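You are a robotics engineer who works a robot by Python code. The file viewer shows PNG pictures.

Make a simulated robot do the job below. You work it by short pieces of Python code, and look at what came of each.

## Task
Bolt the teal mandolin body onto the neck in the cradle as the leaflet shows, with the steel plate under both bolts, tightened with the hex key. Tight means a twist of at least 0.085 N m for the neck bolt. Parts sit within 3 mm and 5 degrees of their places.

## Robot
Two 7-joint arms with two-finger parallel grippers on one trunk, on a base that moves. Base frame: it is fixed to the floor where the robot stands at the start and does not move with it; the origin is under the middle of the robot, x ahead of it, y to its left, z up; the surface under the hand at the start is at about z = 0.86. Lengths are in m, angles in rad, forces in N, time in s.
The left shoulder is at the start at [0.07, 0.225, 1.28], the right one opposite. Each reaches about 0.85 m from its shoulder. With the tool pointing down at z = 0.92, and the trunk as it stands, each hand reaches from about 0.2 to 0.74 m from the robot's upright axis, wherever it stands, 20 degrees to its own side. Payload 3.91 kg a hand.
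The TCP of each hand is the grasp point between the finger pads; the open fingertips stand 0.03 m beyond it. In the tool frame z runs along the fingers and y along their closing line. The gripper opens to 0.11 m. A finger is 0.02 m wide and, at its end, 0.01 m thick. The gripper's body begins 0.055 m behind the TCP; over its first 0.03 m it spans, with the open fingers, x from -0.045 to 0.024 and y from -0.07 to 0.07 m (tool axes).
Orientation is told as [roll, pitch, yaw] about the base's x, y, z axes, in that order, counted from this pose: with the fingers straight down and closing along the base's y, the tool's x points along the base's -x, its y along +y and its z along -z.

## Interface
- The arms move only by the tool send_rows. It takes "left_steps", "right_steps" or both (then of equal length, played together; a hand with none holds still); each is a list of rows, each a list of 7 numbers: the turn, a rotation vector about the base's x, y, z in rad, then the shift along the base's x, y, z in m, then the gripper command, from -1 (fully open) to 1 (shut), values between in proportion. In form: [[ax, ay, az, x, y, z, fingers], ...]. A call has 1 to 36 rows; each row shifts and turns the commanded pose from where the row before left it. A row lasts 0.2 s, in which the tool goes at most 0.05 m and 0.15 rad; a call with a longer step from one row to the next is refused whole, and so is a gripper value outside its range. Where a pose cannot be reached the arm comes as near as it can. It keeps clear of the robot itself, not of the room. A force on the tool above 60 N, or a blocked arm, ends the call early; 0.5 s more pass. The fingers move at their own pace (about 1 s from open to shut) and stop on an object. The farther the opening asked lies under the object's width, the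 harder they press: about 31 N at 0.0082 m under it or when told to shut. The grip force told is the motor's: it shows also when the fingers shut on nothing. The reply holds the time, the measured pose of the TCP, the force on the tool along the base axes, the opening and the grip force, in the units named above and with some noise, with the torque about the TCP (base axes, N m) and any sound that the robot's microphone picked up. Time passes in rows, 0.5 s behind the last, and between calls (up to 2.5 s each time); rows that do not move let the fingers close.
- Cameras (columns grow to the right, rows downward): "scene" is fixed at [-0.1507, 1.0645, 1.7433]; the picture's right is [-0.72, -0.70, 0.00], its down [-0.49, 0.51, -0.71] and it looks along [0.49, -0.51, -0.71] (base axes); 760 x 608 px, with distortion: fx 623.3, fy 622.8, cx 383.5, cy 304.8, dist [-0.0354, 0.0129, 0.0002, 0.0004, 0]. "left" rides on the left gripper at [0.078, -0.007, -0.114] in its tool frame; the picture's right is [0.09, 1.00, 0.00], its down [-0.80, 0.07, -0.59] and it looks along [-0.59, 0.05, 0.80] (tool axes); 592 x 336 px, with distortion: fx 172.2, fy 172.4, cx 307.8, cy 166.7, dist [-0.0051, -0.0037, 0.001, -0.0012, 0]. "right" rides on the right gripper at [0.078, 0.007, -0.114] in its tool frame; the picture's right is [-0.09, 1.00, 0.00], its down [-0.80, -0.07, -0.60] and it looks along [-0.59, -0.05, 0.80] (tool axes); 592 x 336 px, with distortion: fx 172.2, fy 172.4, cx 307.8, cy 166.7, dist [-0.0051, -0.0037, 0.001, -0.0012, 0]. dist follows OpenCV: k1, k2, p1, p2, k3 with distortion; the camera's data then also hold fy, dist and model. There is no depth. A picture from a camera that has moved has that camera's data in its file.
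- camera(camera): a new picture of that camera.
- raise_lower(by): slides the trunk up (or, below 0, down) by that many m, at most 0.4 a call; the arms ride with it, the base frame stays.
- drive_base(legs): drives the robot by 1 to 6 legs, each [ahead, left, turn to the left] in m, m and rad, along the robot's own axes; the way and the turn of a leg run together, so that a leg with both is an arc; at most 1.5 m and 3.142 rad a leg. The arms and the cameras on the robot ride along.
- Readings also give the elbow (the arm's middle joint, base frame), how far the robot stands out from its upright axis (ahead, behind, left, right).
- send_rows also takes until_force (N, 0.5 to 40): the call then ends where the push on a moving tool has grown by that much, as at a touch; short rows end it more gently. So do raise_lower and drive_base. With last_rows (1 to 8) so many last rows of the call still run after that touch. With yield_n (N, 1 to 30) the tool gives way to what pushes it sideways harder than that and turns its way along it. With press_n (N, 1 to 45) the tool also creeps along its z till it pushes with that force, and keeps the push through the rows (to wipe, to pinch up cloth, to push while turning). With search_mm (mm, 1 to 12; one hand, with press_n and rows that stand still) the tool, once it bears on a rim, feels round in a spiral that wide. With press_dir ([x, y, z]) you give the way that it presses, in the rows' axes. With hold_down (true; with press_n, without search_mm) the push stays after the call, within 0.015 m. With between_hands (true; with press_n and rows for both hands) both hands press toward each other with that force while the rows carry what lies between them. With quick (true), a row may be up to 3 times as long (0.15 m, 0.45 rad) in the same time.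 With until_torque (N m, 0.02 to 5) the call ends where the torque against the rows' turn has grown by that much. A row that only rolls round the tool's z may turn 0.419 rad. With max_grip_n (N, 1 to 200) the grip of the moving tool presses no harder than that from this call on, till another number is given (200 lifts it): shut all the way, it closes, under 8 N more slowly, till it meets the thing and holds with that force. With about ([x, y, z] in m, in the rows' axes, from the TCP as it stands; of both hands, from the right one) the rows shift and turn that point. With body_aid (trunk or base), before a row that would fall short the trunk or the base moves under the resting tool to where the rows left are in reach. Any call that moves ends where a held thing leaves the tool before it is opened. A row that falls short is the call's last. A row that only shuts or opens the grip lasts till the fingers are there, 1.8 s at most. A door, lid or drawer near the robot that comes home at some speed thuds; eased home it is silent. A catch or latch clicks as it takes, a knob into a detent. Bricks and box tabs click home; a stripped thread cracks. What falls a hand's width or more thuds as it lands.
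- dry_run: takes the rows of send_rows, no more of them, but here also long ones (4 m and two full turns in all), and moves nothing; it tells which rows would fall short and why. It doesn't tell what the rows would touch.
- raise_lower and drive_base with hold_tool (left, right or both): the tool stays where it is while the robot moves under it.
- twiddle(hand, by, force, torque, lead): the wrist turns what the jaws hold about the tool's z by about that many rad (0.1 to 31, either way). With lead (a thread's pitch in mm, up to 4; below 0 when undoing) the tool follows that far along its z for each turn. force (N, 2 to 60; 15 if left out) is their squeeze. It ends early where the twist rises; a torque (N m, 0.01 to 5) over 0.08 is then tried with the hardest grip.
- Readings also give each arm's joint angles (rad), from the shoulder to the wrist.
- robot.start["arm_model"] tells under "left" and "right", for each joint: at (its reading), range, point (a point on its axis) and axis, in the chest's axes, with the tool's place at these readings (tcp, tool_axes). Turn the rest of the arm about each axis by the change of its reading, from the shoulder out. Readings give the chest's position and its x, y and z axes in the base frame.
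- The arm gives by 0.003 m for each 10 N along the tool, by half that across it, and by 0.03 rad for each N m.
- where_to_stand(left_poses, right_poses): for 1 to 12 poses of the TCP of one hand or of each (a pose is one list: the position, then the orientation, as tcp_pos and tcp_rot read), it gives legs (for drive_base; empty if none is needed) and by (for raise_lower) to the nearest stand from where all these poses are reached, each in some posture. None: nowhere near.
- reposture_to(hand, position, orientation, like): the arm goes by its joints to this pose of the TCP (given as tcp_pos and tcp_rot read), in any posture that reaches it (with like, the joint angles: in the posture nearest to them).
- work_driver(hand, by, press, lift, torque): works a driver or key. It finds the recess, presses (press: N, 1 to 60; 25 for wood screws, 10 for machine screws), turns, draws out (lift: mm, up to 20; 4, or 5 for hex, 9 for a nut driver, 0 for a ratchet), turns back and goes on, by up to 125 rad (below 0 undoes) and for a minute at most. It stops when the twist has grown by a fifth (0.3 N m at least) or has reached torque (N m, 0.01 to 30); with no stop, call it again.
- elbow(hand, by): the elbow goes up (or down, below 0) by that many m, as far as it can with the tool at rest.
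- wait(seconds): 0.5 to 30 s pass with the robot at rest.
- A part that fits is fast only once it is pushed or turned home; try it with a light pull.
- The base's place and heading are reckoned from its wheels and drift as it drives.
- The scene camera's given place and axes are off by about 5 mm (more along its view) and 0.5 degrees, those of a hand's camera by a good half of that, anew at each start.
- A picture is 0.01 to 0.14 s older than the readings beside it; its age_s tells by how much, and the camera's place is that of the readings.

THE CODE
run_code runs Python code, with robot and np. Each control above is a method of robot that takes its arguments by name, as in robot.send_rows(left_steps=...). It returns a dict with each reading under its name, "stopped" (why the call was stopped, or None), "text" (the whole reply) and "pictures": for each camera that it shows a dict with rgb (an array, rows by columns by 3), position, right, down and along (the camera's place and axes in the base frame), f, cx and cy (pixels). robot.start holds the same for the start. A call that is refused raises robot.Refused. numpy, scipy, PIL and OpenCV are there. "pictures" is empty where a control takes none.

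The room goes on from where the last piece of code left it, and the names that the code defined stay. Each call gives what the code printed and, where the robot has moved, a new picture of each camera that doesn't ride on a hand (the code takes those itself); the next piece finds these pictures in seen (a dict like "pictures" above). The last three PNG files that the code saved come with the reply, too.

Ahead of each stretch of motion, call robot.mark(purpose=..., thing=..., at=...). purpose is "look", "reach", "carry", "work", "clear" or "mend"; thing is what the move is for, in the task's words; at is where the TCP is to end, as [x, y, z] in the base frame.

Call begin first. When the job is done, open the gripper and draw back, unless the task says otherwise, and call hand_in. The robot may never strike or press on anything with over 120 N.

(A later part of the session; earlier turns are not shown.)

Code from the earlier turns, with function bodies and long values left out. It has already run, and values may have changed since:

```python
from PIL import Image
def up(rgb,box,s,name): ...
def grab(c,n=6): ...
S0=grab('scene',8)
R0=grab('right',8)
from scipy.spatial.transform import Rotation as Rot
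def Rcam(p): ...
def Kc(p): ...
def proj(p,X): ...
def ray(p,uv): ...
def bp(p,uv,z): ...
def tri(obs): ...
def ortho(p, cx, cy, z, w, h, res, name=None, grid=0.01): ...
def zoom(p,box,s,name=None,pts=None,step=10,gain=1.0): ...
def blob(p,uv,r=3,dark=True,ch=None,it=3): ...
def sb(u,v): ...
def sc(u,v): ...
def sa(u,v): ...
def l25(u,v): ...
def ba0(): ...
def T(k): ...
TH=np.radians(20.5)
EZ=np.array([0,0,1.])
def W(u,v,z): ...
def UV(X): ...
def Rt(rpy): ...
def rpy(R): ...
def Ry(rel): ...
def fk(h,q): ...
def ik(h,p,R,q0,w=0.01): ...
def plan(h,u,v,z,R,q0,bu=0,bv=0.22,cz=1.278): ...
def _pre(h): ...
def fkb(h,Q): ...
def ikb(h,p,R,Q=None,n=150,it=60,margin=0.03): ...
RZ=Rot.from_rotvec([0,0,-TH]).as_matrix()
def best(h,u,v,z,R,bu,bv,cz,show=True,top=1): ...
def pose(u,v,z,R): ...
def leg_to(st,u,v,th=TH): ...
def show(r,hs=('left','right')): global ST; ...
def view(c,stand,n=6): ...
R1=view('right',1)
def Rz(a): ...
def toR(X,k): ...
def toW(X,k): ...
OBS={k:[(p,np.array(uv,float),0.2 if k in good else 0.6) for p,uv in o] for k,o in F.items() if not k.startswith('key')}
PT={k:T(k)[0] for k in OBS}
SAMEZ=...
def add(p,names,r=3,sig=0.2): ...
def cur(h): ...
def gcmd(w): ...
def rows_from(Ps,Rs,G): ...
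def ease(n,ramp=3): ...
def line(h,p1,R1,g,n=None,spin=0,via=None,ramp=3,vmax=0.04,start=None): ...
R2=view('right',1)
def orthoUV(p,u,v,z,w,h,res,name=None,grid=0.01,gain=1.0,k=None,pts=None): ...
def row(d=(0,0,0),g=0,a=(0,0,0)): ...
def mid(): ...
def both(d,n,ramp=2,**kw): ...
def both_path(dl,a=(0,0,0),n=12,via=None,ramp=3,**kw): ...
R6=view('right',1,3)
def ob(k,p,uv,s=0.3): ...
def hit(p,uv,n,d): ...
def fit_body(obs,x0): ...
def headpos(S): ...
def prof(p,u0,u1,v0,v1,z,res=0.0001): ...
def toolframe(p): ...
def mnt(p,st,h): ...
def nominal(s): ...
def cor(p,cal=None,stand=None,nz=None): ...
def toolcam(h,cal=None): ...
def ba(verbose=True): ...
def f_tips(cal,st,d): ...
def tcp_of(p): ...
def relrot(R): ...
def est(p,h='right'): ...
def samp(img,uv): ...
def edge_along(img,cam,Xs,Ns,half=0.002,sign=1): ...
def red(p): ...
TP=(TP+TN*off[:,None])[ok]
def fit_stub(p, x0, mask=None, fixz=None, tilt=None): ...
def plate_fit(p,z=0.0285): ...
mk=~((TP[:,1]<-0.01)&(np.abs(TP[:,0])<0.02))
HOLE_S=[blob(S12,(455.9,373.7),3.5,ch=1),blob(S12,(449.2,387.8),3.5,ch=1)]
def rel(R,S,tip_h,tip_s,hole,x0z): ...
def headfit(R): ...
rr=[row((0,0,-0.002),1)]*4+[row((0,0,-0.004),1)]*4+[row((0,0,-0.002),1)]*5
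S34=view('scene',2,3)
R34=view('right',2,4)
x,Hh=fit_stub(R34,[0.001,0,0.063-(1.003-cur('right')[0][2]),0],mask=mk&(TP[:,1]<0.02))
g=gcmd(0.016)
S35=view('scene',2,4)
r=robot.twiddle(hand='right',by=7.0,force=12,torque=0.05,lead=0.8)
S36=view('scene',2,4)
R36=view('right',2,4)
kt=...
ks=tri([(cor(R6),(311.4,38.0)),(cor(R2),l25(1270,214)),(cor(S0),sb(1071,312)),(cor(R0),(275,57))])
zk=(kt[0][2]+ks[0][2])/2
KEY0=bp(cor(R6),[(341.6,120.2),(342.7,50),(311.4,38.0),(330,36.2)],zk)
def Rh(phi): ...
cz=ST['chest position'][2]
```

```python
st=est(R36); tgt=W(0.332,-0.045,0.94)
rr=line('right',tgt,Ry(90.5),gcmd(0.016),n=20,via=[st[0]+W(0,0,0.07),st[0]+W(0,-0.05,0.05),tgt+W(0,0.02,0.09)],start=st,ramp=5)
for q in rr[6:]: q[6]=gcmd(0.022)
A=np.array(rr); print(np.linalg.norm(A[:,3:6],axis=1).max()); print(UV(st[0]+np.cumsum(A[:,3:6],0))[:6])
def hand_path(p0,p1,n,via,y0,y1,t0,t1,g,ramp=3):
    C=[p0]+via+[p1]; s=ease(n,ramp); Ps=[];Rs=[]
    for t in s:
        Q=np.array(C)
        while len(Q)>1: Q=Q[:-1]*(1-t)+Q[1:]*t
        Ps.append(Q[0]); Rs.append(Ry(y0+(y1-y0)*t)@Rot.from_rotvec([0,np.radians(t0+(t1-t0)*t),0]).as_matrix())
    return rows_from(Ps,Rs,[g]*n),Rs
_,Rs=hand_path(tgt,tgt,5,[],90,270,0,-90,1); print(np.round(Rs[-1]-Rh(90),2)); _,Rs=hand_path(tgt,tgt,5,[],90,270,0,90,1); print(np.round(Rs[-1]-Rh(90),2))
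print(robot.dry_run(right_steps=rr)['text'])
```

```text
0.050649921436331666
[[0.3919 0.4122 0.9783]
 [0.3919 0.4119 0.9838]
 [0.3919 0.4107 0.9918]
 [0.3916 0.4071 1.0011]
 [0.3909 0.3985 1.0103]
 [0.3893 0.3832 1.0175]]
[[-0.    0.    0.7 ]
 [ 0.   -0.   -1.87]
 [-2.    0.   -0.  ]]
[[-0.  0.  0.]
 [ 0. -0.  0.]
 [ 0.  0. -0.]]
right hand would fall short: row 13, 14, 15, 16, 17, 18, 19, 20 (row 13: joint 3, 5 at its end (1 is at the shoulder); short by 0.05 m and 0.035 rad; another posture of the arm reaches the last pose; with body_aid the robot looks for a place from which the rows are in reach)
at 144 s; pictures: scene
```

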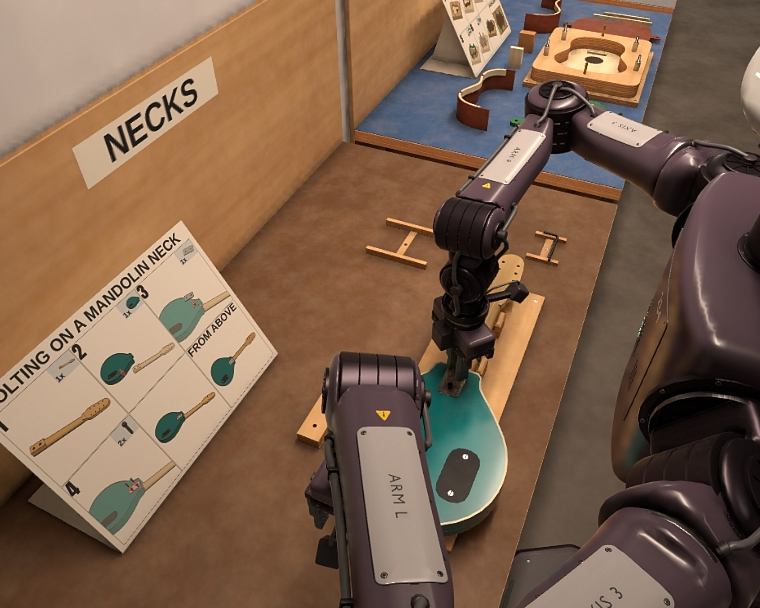

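```python
for via in ([W(0.50,0.3,1.03),W(0.50,-0.03,1.0)],[W(0.45,0.3,1.0),W(0.45,-0.03,0.96)],[W(0.39,0.3,0.98),W(0.35,0.0,0.97)]):
    rr=line('right',tgt,Ry(90.5),gcmd(0.016),n=26,via=[st[0]+W(0,0,0.07)]+via,start=st,ramp=5)
    print(robot.dry_run(right_steps=rr)['text'][:200])
Q,e,ps=ikb('right',np.array([0.332-0.018-0.0045,-0.045-0.503-0.002,0.9-cz]),RZ@Ry(90),n=300)
Qk=Q[e<1e-3]; o_=np.argsort(Qk[:,1]); print(np.round(Qk[o_][::max(1,len(Qk)//16)],2))
def chest(): return np.array(ST['chest position']),np.array(ST['chest axes'])
def jpath(h,q0,q1):
    c,A=chest(); A=A.T if abs(A[0,1]-np.sin(TH))<0.05 else A
    Qs=np.linspace(q0,q1,9); a,B,ps,_=fkb(h,Qs); print(np.c_[UV(c+a@A.T),np.degrees(np.arccos(-B[:,2,2]))])
qa,_,_=ik('right',np.array([0.392-0.0225,0.40-0.505,1.02-cz]),RZ@Ry(49),np.array(ST['right_joint angles']))
qb,_,_=ik('right',np.array([0.332-0.0225,-0.045-0.505,0.97-cz]),RZ@Ry(90),np.array([-0.2,1.88,-0.58,1.68,-0.77,0.23,0.14])); print(qa,qb)
jpath('right',qa,qb)
```

```text
every row is in reach
every row is in reach
every row is in reach
[[ 0.33  0.02  1.25  1.71 -0.87 -1.98 -1.97]
 [ 0.13  0.06  1.01  1.77 -0.25 -1.91 -2.34]
 [ 1.36  0.09  1.8   1.62  1.37 -0.21  1.43]
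 [ 1.47  0.12  1.9   1.64  1.26 -0.12  1.38]
 [ 1.68  0.21  2.08  1.69  1.03  0.05  1.26]
 [-0.07  0.3   0.63  1.72  0.8  -1.96 -2.97]
 [ 1.89  0.34  2.25  1.73  0.75  0.19  1.1 ]
 [ 2.29  0.69  2.51  1.78  0.11  0.33  0.71]
 [-0.71  1.29  0.53  1.61 -1.38 -0.22 -0.14]
 [-1.06  1.4   0.75  1.64 -1.25 -0.11 -0.08]
 [ 1.05  1.68 -1.52  1.68 -1.1   0.01 -0.  ]
 [ 1.42  1.68 -1.85  1.67 -1.14 -0.02 -0.03]
 [ 0.49  1.7  -1.03  1.69 -1.03  0.05  0.04]
 [ 1.96  1.73 -2.31  1.65 -1.23 -0.09 -0.07]
 [ 2.28  1.8  -2.54  1.63 -1.32 -0.16 -0.11]
 [-0.64  2.22 -0.53  1.77 -0.27  0.31  0.48]
 [-0.82  2.42 -0.61  1.78  0.05  0.33  0.68]
 [-0.91  2.51 -0.67  1.77  0.22  0.32  0.78]]
[ 1.6828  0.6163 -1.7063  2.1069 -1.4661  0.0453  2.2022] [-0.0378  2.0527 -0.6452  1.8364 -0.8039  0.3023  0.233 ]
[[ 0.3948  0.4057  1.0187  0.0004]
 [ 0.3891  0.4009  0.9945 13.5182]
 [ 0.3895  0.3742  0.9698 22.9386]
 [ 0.3887  0.3251  0.9434 27.7781]
 [ 0.3806  0.2567  0.9199 28.0168]
 [ 0.3642  0.1759  0.907  24.2093]
 [ 0.345   0.0922  0.9113 17.3908]
 [ 0.3327  0.0167  0.9342  8.8629]
 [ 0.337  -0.0396  0.9693  0.0006]]
at 144 s; pictures: scene
```

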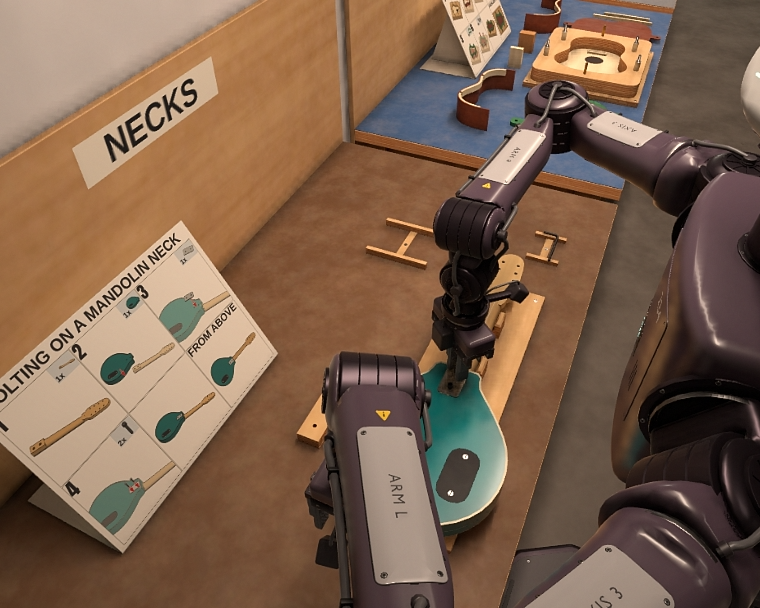

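```python
rr=line('right',tgt,Ry(90.5),gcmd(0.016),n=24,via=[st[0]+W(0,0,0.08),W(0.45,0.3,1.0),W(0.43,-0.03,0.975)],start=st,ramp=5)
for q in rr[6:]: q[6]=gcmd(0.02)
A=np.array(rr); print(np.linalg.norm(A[:,3:6],axis=1).max()); print(UV(st[0]+np.cumsum(A[:,3:6],0))[::2])
t_=robot.dry_run(right_steps=rr)['text']; print(t_); assert t_.startswith('every')
robot.mark(purpose='reach',thing='hex key',at=list(W(0.332,-0.045,0.897)))
r=robot.send_rows(right_steps=rr+[row(g=gcmd(0.02))]); show(r,['right'])
S37=view('scene',2);R37=view('right',2); zoom(R37,(255,40,355,165),9,'a.png',gain=1.3)
zoom(S37,(420,350,490,410),16,'b.png',gain=1.5,pts=HOLE_S)
```

```text
0.037799229741418076
[[ 0.3919  0.4122  0.9781]
 [ 0.3927  0.4105  0.9902]
 [ 0.397   0.399   1.0061]
 [ 0.4049  0.3698  1.0144]
 [ 0.4129  0.3244  1.0139]
 [ 0.4184  0.2649  1.0073]
 [ 0.4191  0.1952  0.9971]
 [ 0.4133  0.1213  0.9848]
 [ 0.3995  0.0507  0.9717]
 [ 0.3765 -0.0073  0.9582]
 [ 0.3504 -0.0375  0.9469]
 [ 0.3344 -0.0446  0.9409]]
every row is in reach
t 149.3 stopped None
right uvz [ 0.3344 -0.0453  0.9387] rot [ 0.11 -0.34 90.37] F [ 1.2 -0.1 -1. ] T [ 0.002 -0.022  0.01 ] open 0.0201 grip 0.0 q [ 1.81  1.78 -2.02  1.7  -1.36 -0.07 -0.08]
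>> right joints allow a turn about the tool's z of: [2.967, -2.967]
at 149 s; pictures: scene, a.png, b.png
```

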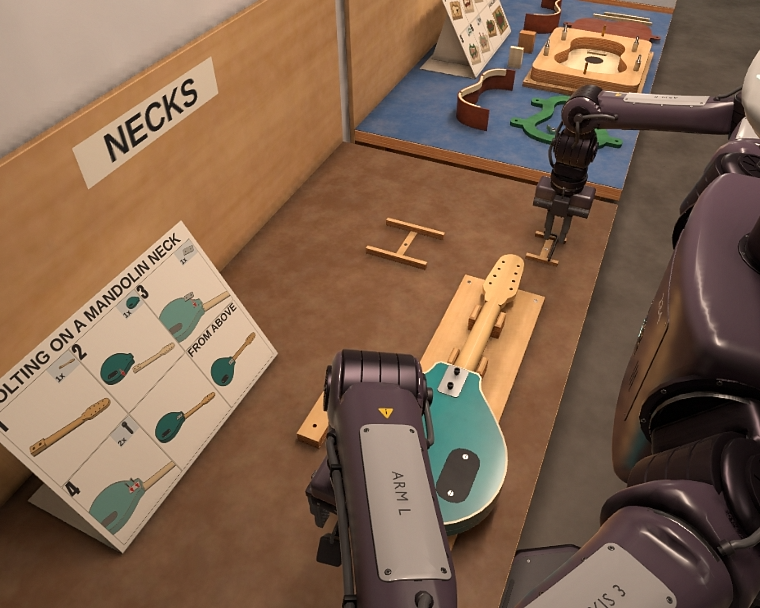

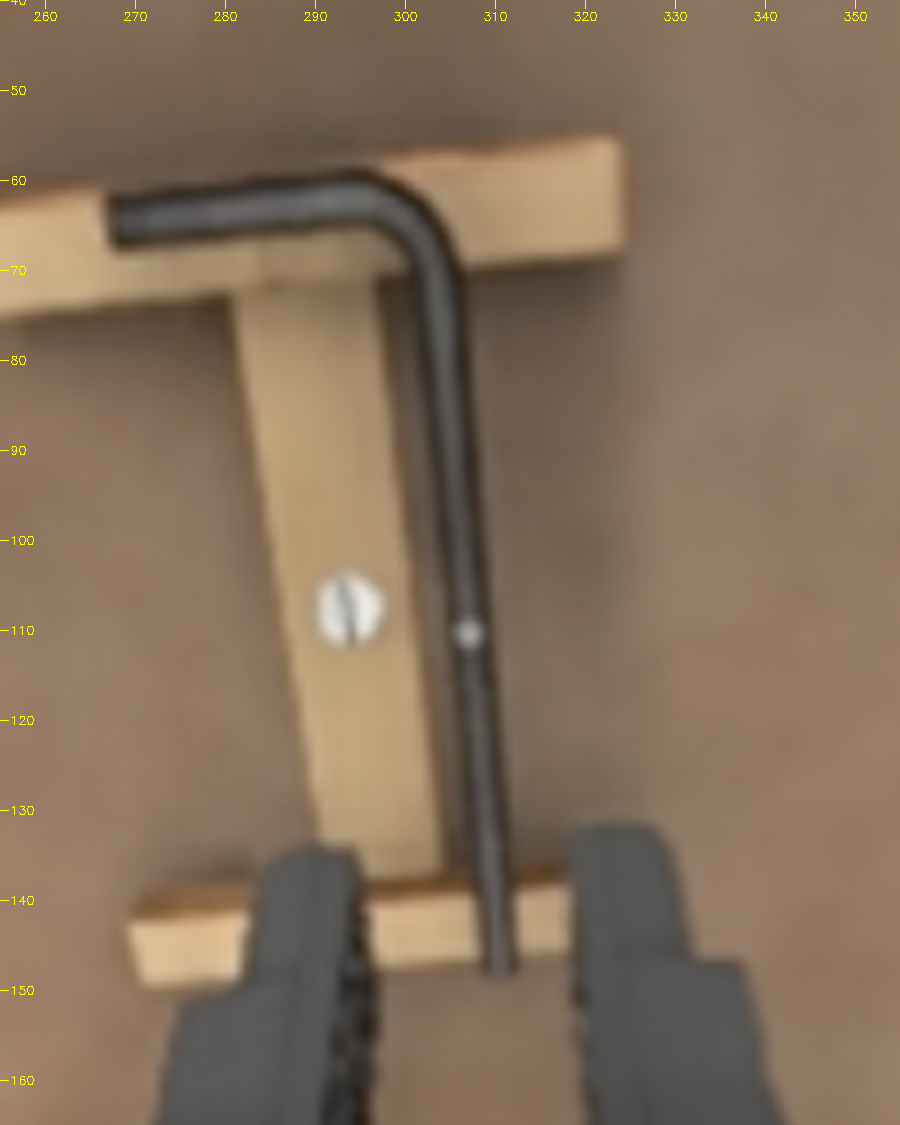

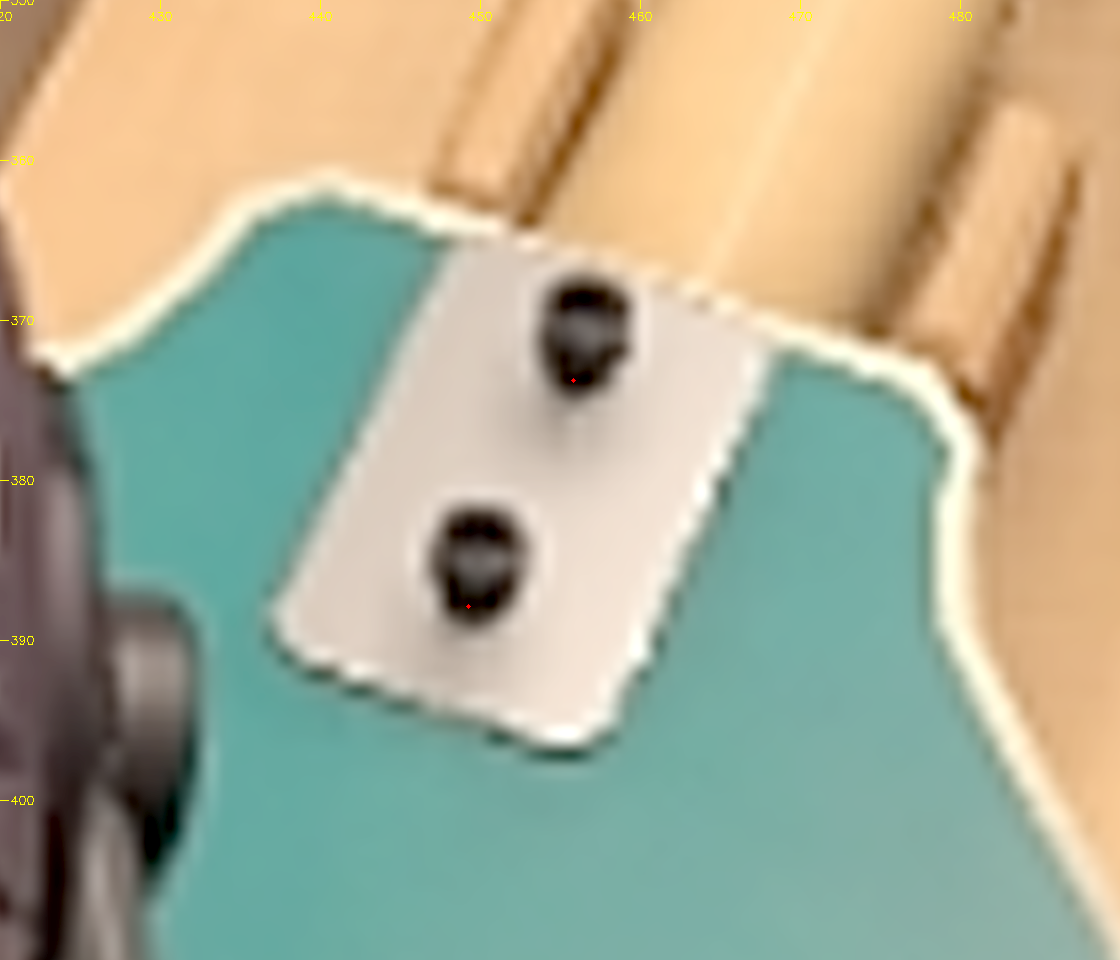

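```python
R37=view('right',2); st=est(R37); print(UV(st[0]),relrot(st[1]))
ob('scrKey',R37,blob(R37,(293.8,107.7),5.5,dark=False,ch=2),0.2)
ob('kshort',R37,(267.0,65.0),0.3); ob('kshort',R6,(311.4,38.0),0.3); ob('kshort',R2,l25(1270,214),0.4); PT['kshort']=ks[0]
ob('ktip',R37,(310.6,148.0),0.4); ob('ktip',R6,(341.6,119.8),0.4); ob('ktip',R1,l25(550,75),0.6); PT['ktip']=kt[0]
ob('rail1',R37,(323.7,55.6),0.4); ob('rail1',R6,(361.3,29.8),0.4); ob('rail1',R2,l25(1367,202),0.5); PT['rail1']=tri([(cor(p),uv) for p,uv,s in OBS['rail1']])[0]
SAMEZ.append(('kshort','ktip'))
ba()
for k in ('scrKey','kshort','ktip','rail1','pA','n_far'): print(k,UV(toR(PT[k],2)))
tc=toolcam('right'); st=est(R37); zk=st[0][2]-PT['ktip'][2]; print(UV(st[0]),zk)
KT=hit(tc,[(310.6,148.0),(309.0,130),(304.2,76),(267.0,65.0),(290,62.6)],EZ,zk); print(KT)
print('rail',hit(tc,[(300,140.5),(300,147.3)],EZ,zk+0.002))
print('yaw',np.degrees(np.arctan2(KT[2,1]-KT[0,1],KT[2,0]-KT[0,0])))
```

```text
[ 0.3332 -0.045   0.9392] [ 0.0895 -0.3691 90.3132]
cost 27.7 n 402
{'scene': array([-0.0024,  0.0002,  0.0079, -0.0067,  0.0054, -0.0001]), 'left': array([ 0.0028,  0.0002, -0.0008, -0.0008, -0.003 , -0.0005]), 'right': array([ 0.0007,  0.0006, -0.0014,  0.0007, -0.0004,  0.0014])}
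{0: array([0., 0., 0.]), 1: array([-0.0003, -0.0015, -0.0019]), 2: array([ 0.0007, -0.0031, -0.0028])}
scrKey [ 0.3456 -0.0626  0.8621]
kshort [ 0.3639 -0.1068  0.8716]
ktip [ 0.3304 -0.0153  0.8716]
rail1 [ 0.3117 -0.1096  0.8699]
pA [0.5436 0.2499 0.8605]
n_far [0.3924 0.4131 0.9176]
[ 0.3333 -0.0448  0.9392] 0.0676082562282373
[[-0.0284  0.0017  0.0676]
 [-0.0046  0.0017  0.0676]
 [ 0.051   0.0017  0.0676]
 [ 0.063  -0.0316  0.0676]
 [ 0.063  -0.0102  0.0676]]
rail [[-0.0181 -0.0103  0.0696]
 [-0.0274 -0.0114  0.0696]]
yaw -0.0020811165985044023
at 149 s; pictures: none, as the robot has not moved
```

```python
g=gcmd(0.016); s_=np.diff(ease(5,2))
r=robot.send_rows(right_steps=[row((-0.0017*k,0.002*k,-0.042*k),g) for k in s_]); show(r,['right'])
R38=view('right',2,3)
r=robot.send_rows(right_steps=[row(g=1)],max_grip_n=22); show(r,['right'])
R39=view('right',2,4); PICK=est(R39); print(UV(PICK[0]),relrot(PICK[1]))
Image.fromarray(np.hstack([zoom(R,(245,45,345,180),7,gain=1.4) for R in (R38,R39)])).save('a.png')
```

```text
t 150.5 stopped None
right uvz [ 0.3313 -0.0435  0.897 ] rot [ 0.11 -0.11 90.37] F [ 0.  -0.5  0.1] T [0.022 0.002 0.02 ] open 0.016 grip 0.1 q [ 1.73  1.74 -2.12  1.67 -1.19 -0.06 -0.07]
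>> right joints allow a turn about the tool's z of: [3.142, -2.967]
t 152.1 stopped None
right uvz [ 0.3316 -0.0441  0.8971] rot [ 0.29 -0.11 90.77] F [0.1 0.7 0. ] T [-0.067 -0.007  0.01 ] open 0.0045 grip 18.8 q [ 1.73  1.73 -2.12  1.66 -1.19 -0.06 -0.08]
>> right joints allow a turn about the tool's z of: [3.142, -2.967]
[ 0.3321 -0.0435  0.8978] [ 0.249  -0.1566 90.6834]
at 152 s; pictures: scene, a.png
```

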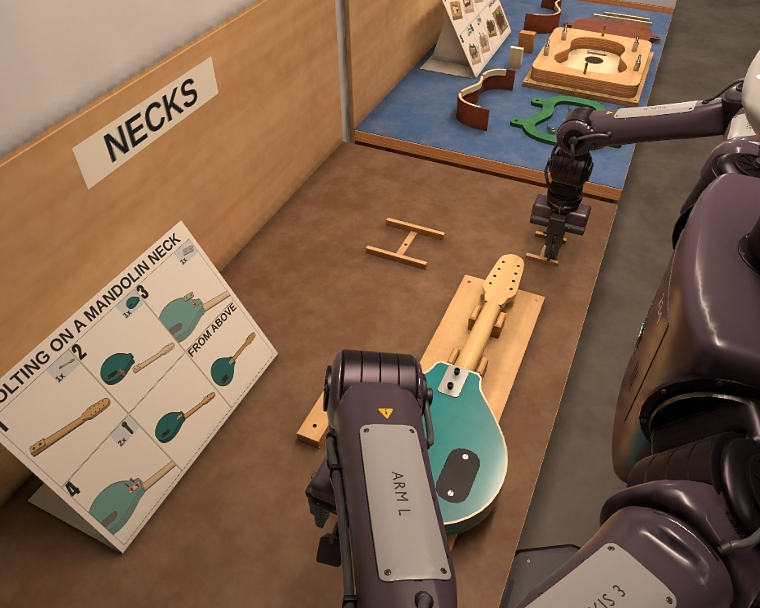

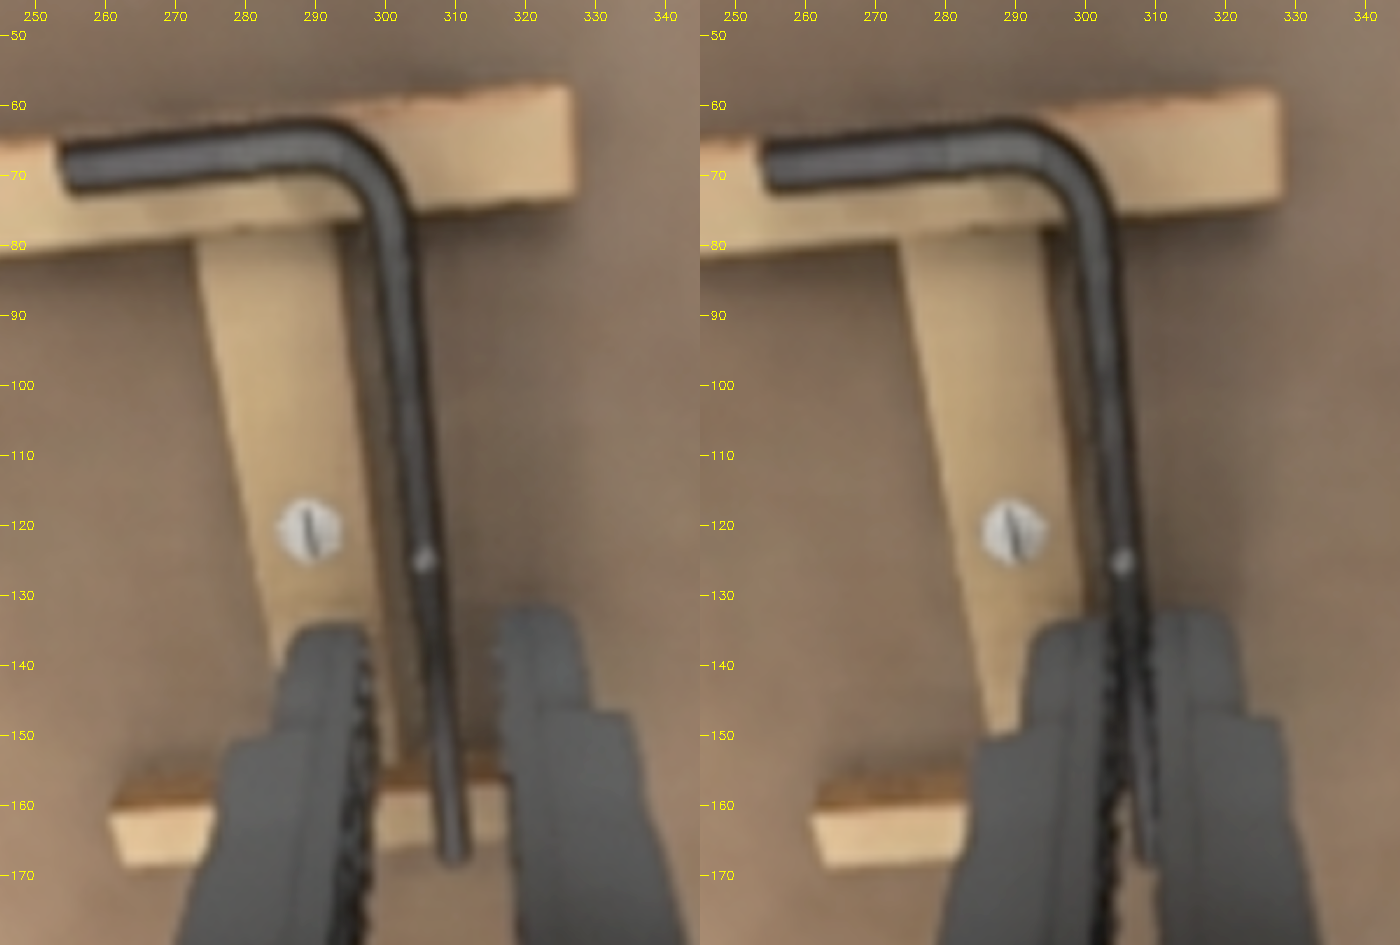

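```python
def hand_path2(p0,p1,n,via,y0,y1,t0,t1,g,ramp=3,r0=0.0,r1=1.0,R0_=None,tp=1.0):
    C=[p0]+via+[p1]; s=ease(n,ramp); Ps=[];Rs=[]
    err=np.zeros(3) if R0_ is None else Rot.from_matrix(R0_@(Ry(y0)@Rot.from_rotvec([0,np.radians(t0),0]).as_matrix()).T).as_rotvec()
    for t in s:
        Q=np.array(C)
        while len(Q)>1: Q=Q[:-1]*(1-t)+Q[1:]*t
        k=np.clip((t-r0)/(r1-r0),0,1)
        Ps.append(Q[0]); Rs.append(Rot.from_rotvec(err*(1-t)).as_matrix()@Ry(y0+(y1-y0)*k)@Rot.from_rotvec([0,np.radians(t0+(t1-t0)*k**tp),0]).as_matrix())
    return rows_from(Ps,Rs,[g]*n),np.array(Ps),Rs
HO=W(0.44,0.46,1.05)
p0=PICK[0]
RR,Ps,Rs=hand_path2(p0,HO,34,[p0+W(0,0,0.18),W(0.45,0.1,1.08)],90,270,0,90,1,r0=0.05,R0_=PICK[1])
A=np.array(RR); print(np.linalg.norm(A[:,:3],axis=1).max(),np.linalg.norm(A[:,3:6],axis=1).max()); print(UV(Ps)[::3])
L39=view('left',2,1); stl=est(L39,'left')
LL,Pl,_=hand_path2(stl[0],W(0.44,0.4855,1.175),22,[stl[0]+W(0.02,-0.05,0.14)],-90,-180,0,0,gcmd(0.03),R0_=stl[1])
LL=[row(g=-1)]*12+LL
print(robot.dry_run(left_steps=LL,right_steps=RR)['text'])
```

```text
0.11822313974909456 0.031941633198270765
[[ 0.3321 -0.0435  0.8978]
 [ 0.333  -0.0424  0.9241]
 [ 0.339  -0.0339  0.9663]
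 [ 0.3495 -0.0169  0.9998]
 [ 0.3633  0.009   1.0254]
 [ 0.3789  0.0443  1.0439]
 [ 0.3952  0.0893  1.056 ]
 [ 0.4107  0.1445  1.0626]
 [ 0.4243  0.2101  1.0644]
 [ 0.4344  0.2867  1.0622]
 [ 0.44    0.3745  1.0567]
 [ 0.4402  0.4531  1.0506]]
every row is in reach
at 152 s; pictures: scene
```

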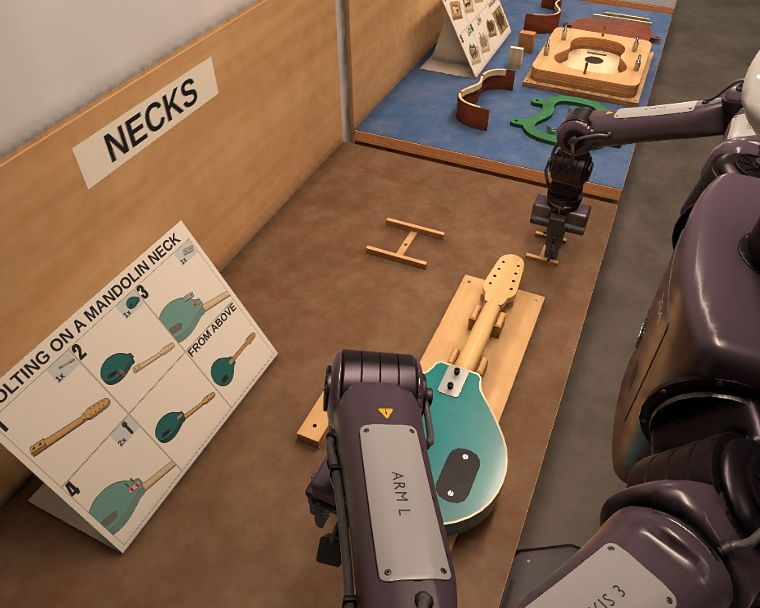

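```python
robot.mark(purpose='carry',thing='hex key',at=list(HO))
r=robot.send_rows(left_steps=LL+[row(g=gcmd(0.03))],right_steps=RR+[row(g=1)]); show(r)
S40=view('scene',2);R40=view('right',2);L40=view('left',2)
up(L40['rgb'],(0,0,592,336),2.5,'l.png');up(R40['rgb'],(0,0,592,336),2.5,'r.png')
```

```text
t 159.9 stopped None
left uvz [0.4416 0.4885 1.1744] rot [ -0.11  -0.11 179.87] F [ 0.5 -0.2  0.2] T [-0.007 -0.019  0.   ] open 0.0302 grip 0.1 q [ 2.38  0.13 -1.97  1.76 -1.13  0.73  0.04]
right uvz [0.4395 0.4611 1.0484] rot [ -23.72   89.84 -113.38] F [ 0.2  0.3 -0.2] T [ 0.015 -0.016 -0.01 ] open 0.0045 grip 19.0 q [ 1.36  1.05 -2.09  1.91  0.34  0.74 -2.01]
>> left joints allow a turn about the tool's z of: [3.491, -2.967]
>> right joints allow a turn about the tool's z of: [5.236, -1.222]
at 160 s; pictures: scene, l.png, r.png
```

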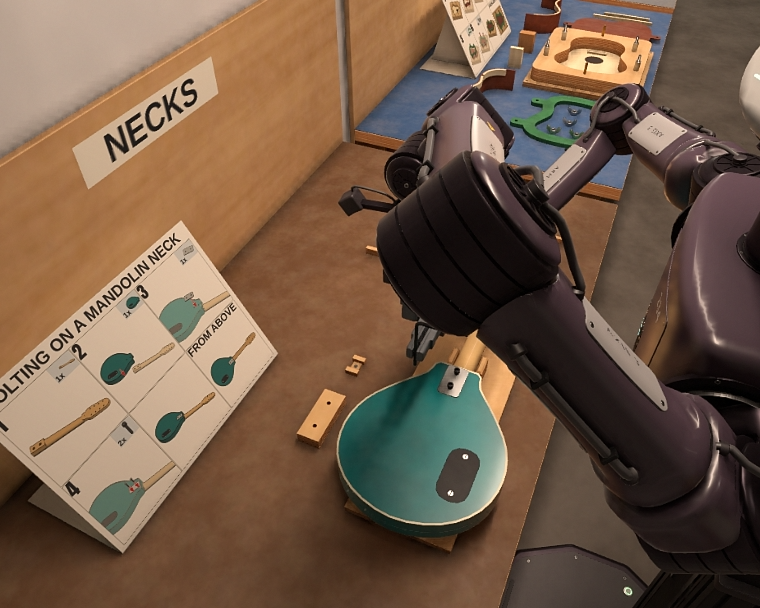

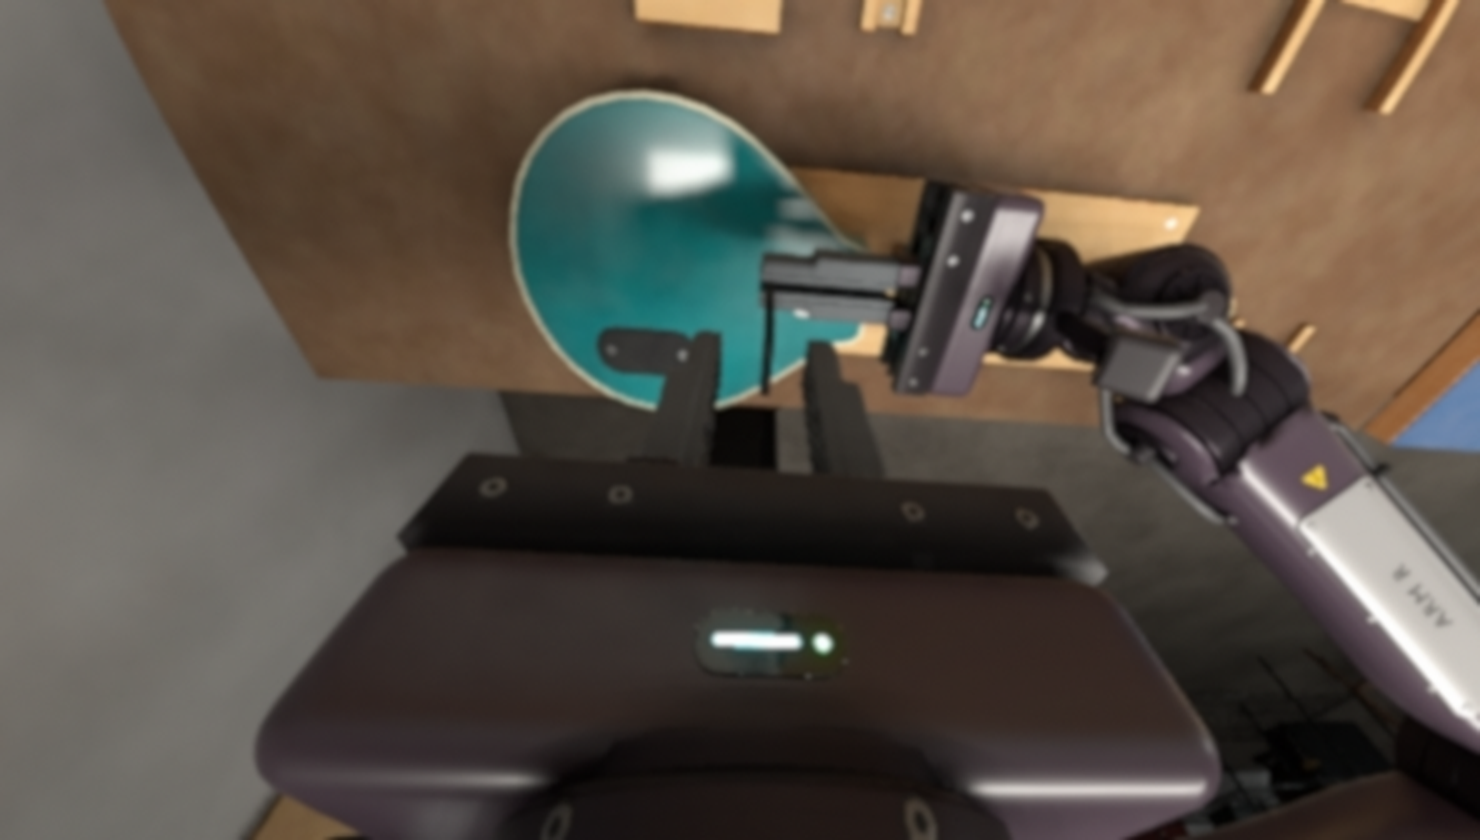

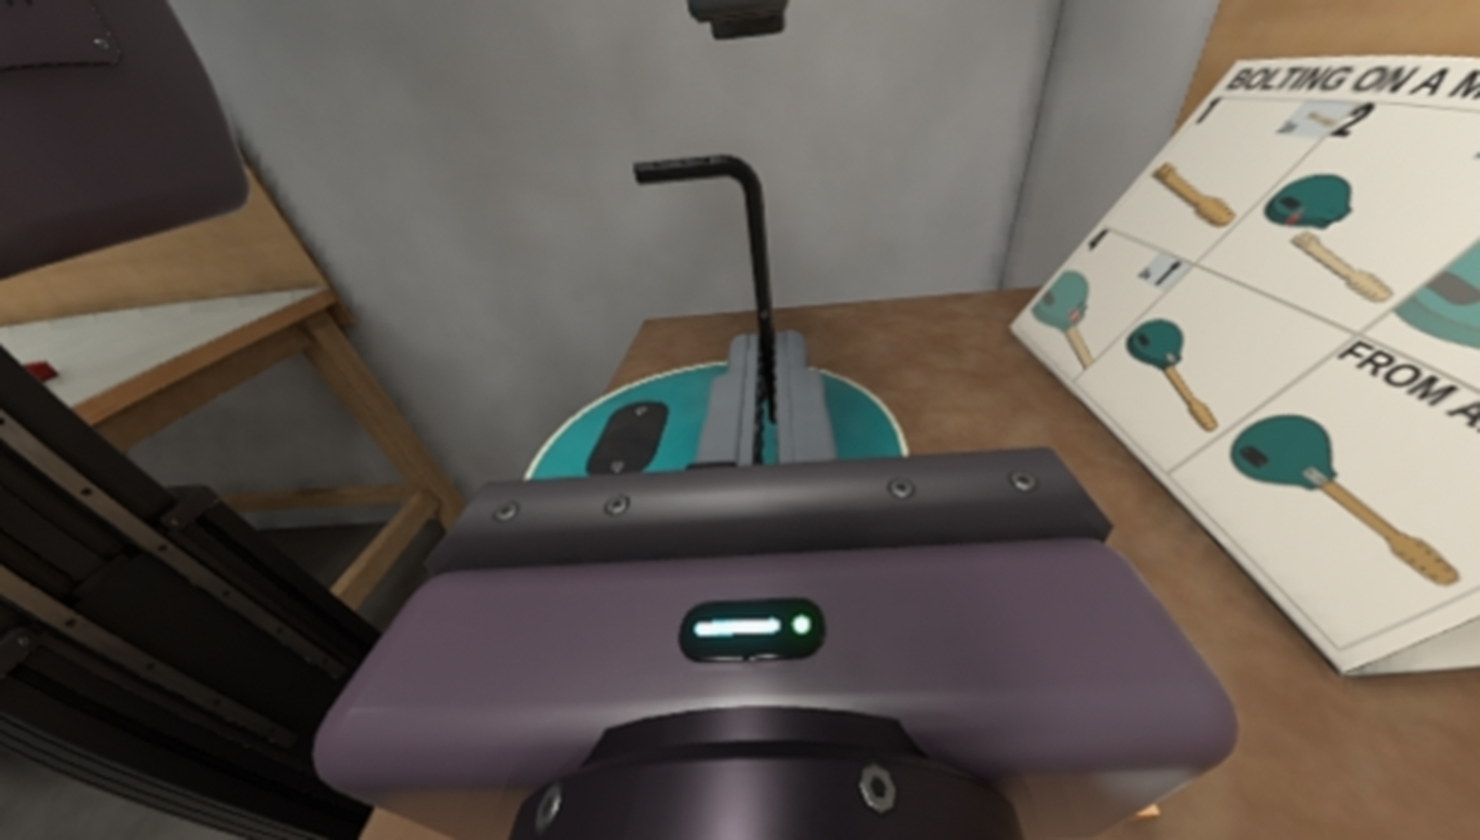

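```python
R40=view('right',2);L40=view('left',2)
sr=est(R40,'right'); sl=est(L40,'left'); print(UV(sr[0]),UV(sl[0]),relrot(sl[1]),np.degrees(Rot.from_matrix(sr[1]@Rh(90).T).as_rotvec()))
tc=toolcam('right'); tl=toolcam('left')
def r2l(X): return (np.array(X)@sr[1].T+sr[0]-sl[0])@sl[1]
def l2r(X): return (np.array(X)@sl[1].T+sl[0]-sr[0])@sr[1]
zk=0.0255
Kr=hit(tc,[(254.0,69.0),(280,66.5),(302,85),(305.2,125),(309.8,168)],EZ,zk); print(Kr); print(r2l(Kr))
w=ST['left_opening']/2
ft=np.array([[a,b,0.03] for a in (0.009,-0.009) for b in (-w,w)])
zoom(L40,(265,95,350,190),11,'l.png',gain=1.6,pts=np.r_[proj(tl,r2l(Kr)),proj(tl,ft)])
zoom(R40,(245,0,345,175),7,'r.png',gain=1.5,pts=np.r_[proj(tc,Kr),proj(tc,l2r(ft))])
```

```text
[0.4395 0.4618 1.0492] [0.4414 0.4882 1.1736] [ -0.1014  -0.1119 179.83  ] [-0.205   0.0012  0.2945]
[[ 0.0649 -0.0325  0.0255]
 [ 0.0648 -0.0136  0.0255]
 [ 0.0513  0.0007  0.0255]
 [ 0.0194  0.0001  0.0255]
 [-0.0272  0.0004  0.0255]]
[[-0.0343  0.0011  0.0597]
 [-0.0154  0.0009  0.0598]
 [-0.0011  0.0009  0.0732]
 [-0.0017  0.001   0.1052]
 [-0.0014  0.0013  0.1518]]
at 160 s; pictures: l.png, r.png
```

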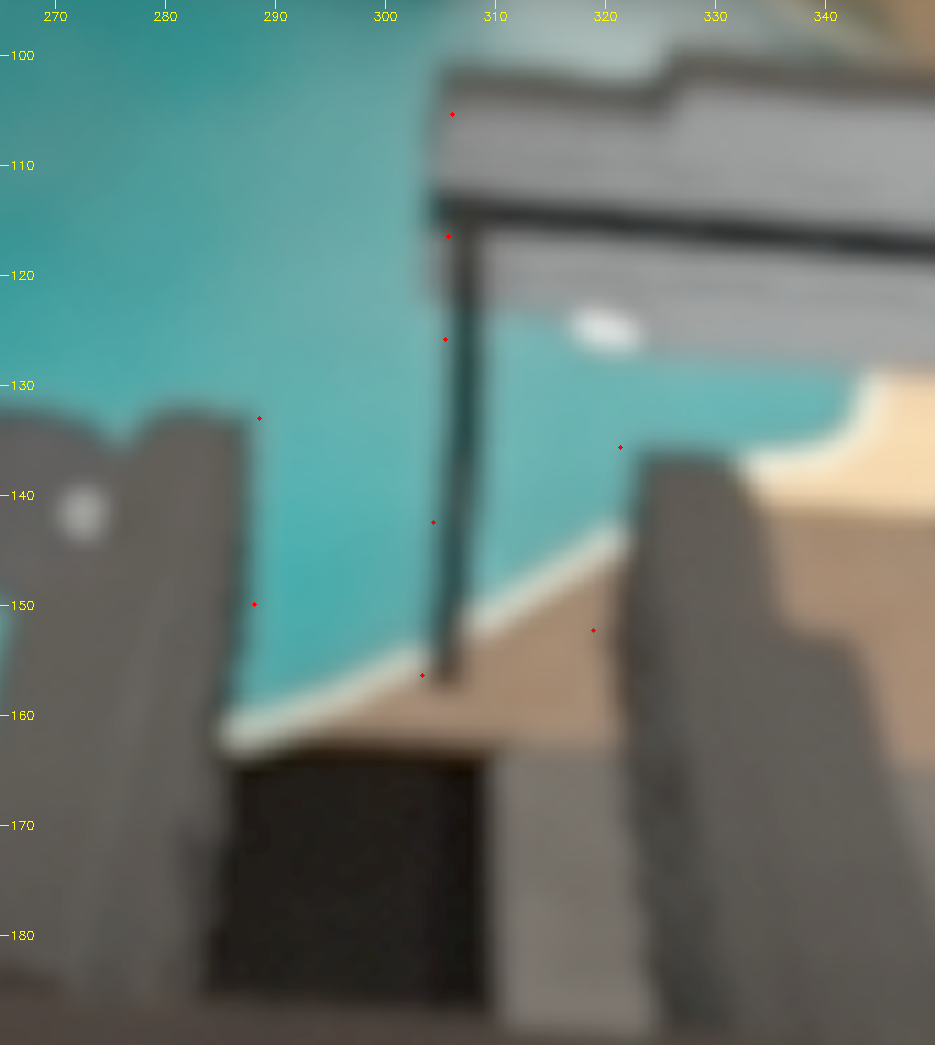

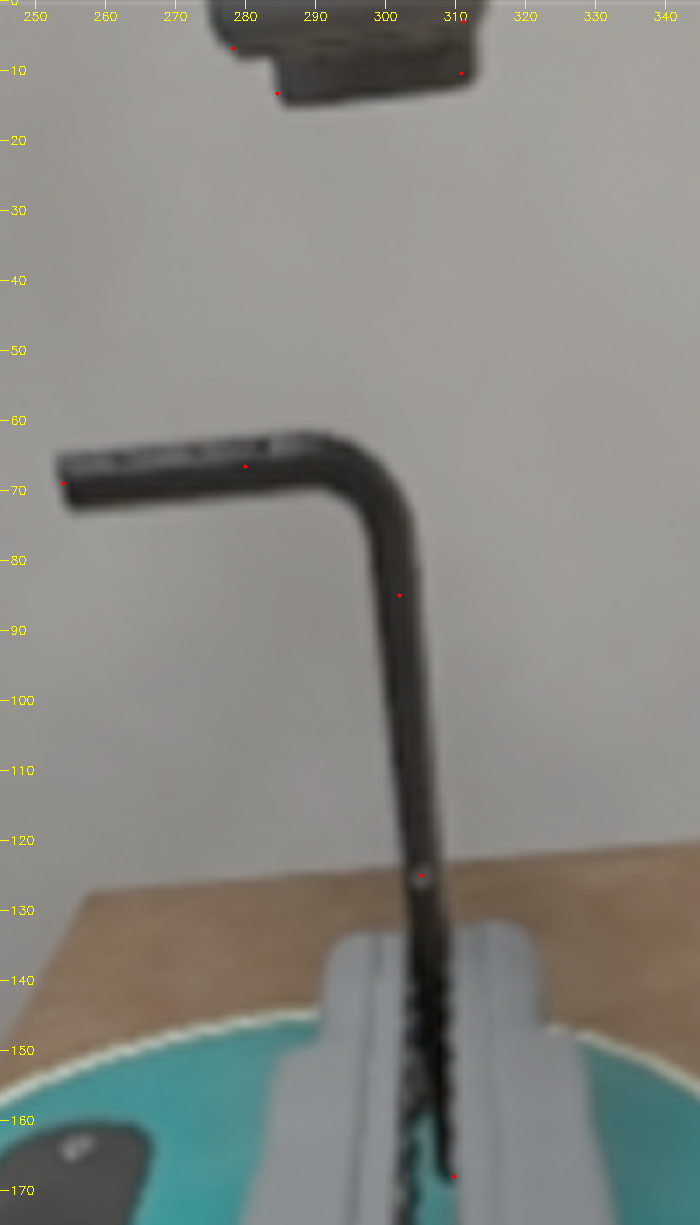

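```python
robot.mark(purpose='reach',thing='hex key',at=list(sl[0]+W(-0.002,-0.0026,-0.06)))
g=gcmd(0.022); s_=np.diff(ease(6,2))
r=robot.send_rows(left_steps=[row((-0.002*k,-0.0026*k,-0.06*k),g) for k in s_]+[row(g=g)]); show(r)
R41=view('right',2,4);L41=view('left',2,4)
zoom(L41,(265,95,350,190),11,'l.png',gain=1.8,pts=proj(tl,[[0,0,0],[0,0,0.03],[0,0,0.045],[-0.033,0,0]]))
zoom(R41,(245,30,345,175),8,'r.png',gain=1.6)
```

```text
t 161.4 stopped None
left uvz [0.4387 0.4873 1.1141] rot [ -0.11  -0.23 179.87] F [ 0.4 -0.6  0.7] T [-0.006  0.013  0.   ] open 0.0222 grip 0.1 q [ 2.26  0.12 -2.    1.8  -1.08  0.59  0.1 ]
right uvz [0.4391 0.4613 1.0486] rot [ -20.91   89.95 -110.57] F [-0.1 -0.2  0.1] T [ 0.009 -0.004  0.01 ] open 0.0045 grip 18.8 q [ 1.36  1.05 -2.09  1.91  0.34  0.74 -2.01]
>> left joints allow a turn about the tool's z of: [3.491, -2.967]
at 161 s; pictures: scene, l.png, r.png
```

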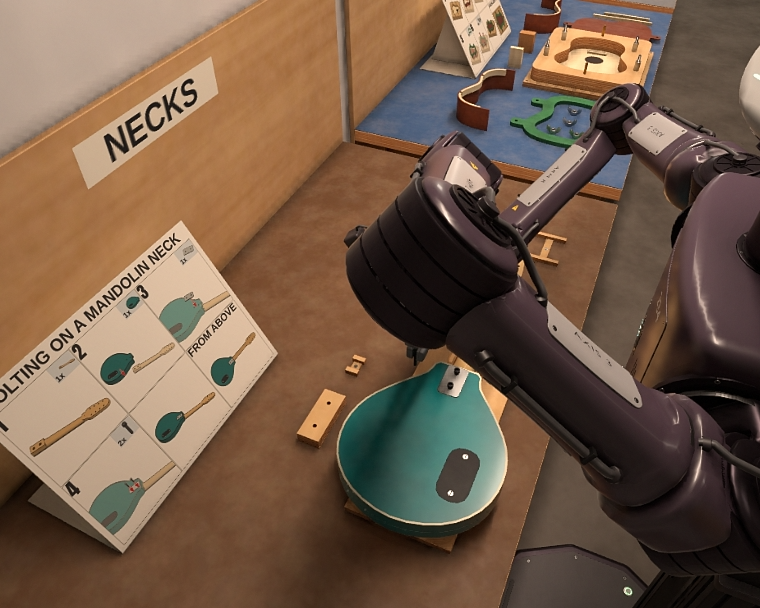

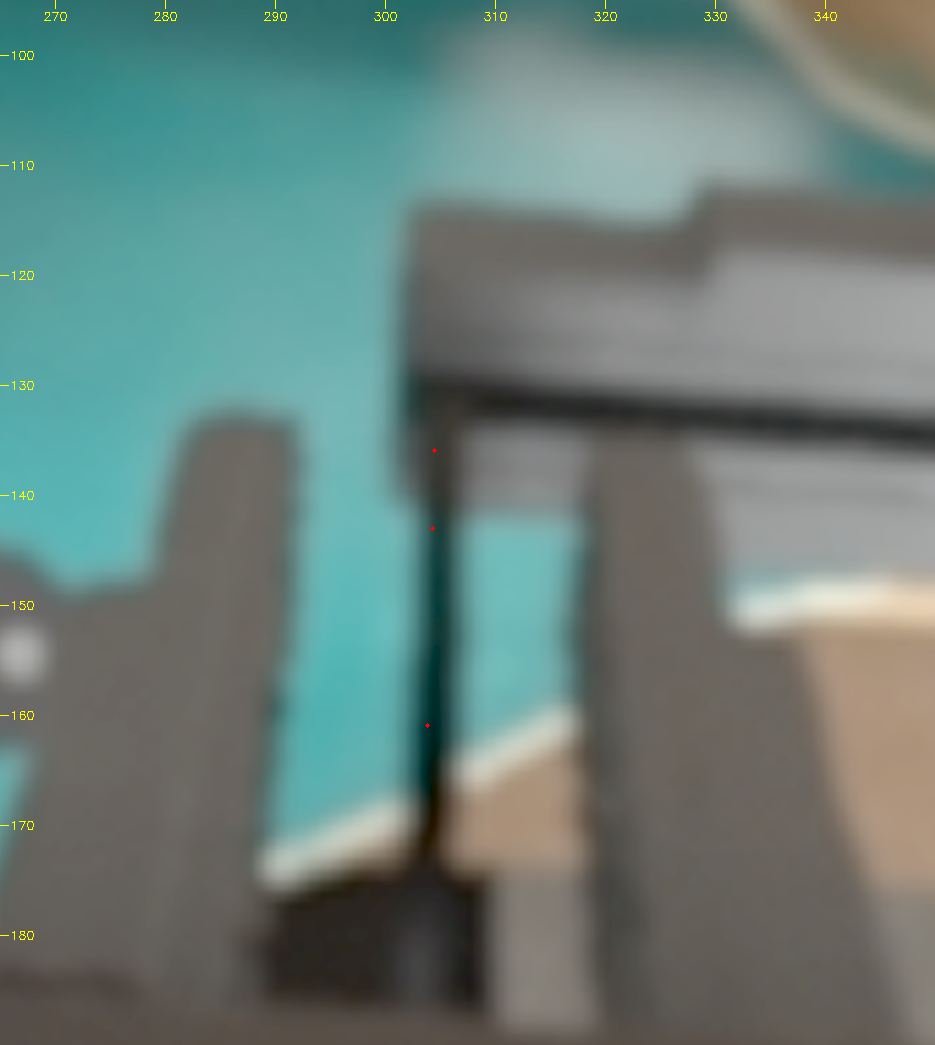

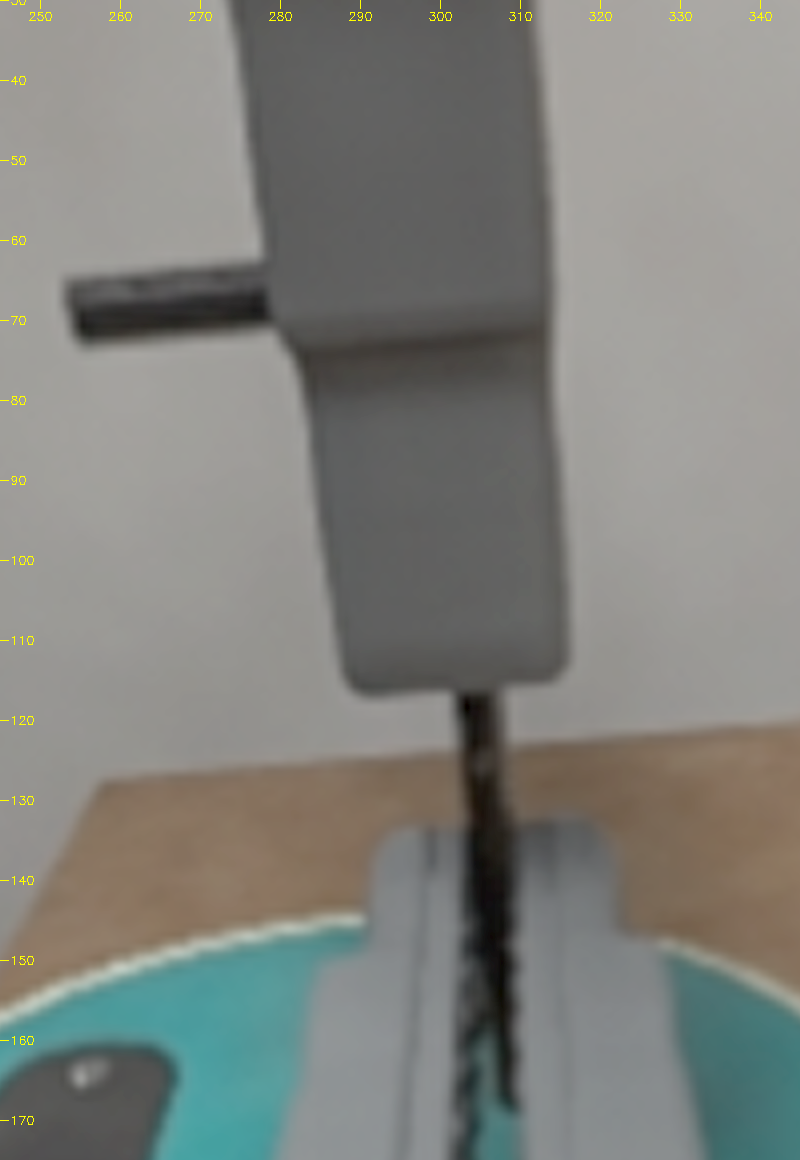

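```python
R41=view('right',2,4); g_=R41['rgb'].astype(float).mean(2)
for zf in (0.006,0.0145):
  for xx in (0.045,0.05,0.055):
    a=edge_along(g_,tc,[(xx,-0.01,zf),(xx,0.01,zf)],[np.array([0,-1.,0]),np.array([0,1.,0])],half=0.004)
    print(zf,xx,np.round([-0.01-a[0],0.01+a[1],(a[1]-a[0])/2],4))
for xx in (0.02,0.025,0.03):
    a=edge_along(g_,tc,[(xx,-0.002,zk),(xx,0.002,zk)],[np.array([0,-1.,0]),np.array([0,1.,0])],half=0.002); print('key',xx,np.round([-0.002-a[0],0.002+a[1],(a[1]-a[0])/2],4))
g0=R40['rgb'].astype(float).mean(2)
for xx in (0.02,0.035,0.05):
    a=edge_along(g0,tc,[(xx,-0.002,zk),(xx,0.002,zk)],[np.array([0,-1.,0]),np.array([0,1.,0])],half=0.002); print('key',xx,np.round([-0.002-a[0],0.002+a[1],(a[1]-a[0])/2],4))
```

```text
0.006 0.045 [-0.0107  0.0101 -0.0003]
0.006 0.05 [-0.0106  0.01   -0.0003]
0.006 0.055 [-0.0104  0.0098 -0.0003]
0.0145 0.045 [-0.0118  0.0102 -0.0008]
0.0145 0.05 [-0.0117  0.0103 -0.0007]
0.0145 0.055 [-0.0115  0.01   -0.0007]
key 0.02 [-0.0022  0.0025  0.0001]
key 0.025 [-0.0023  0.003   0.0004]
key 0.03 [-0.0037  0.003  -0.0004]
key 0.02 [-0.0023  0.0027  0.0002]
key 0.035 [-0.0021  0.0031  0.0005]
key 0.05 [-0.002   0.0031  0.0005]
at 161 s; pictures: none, as the robot has not moved
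```

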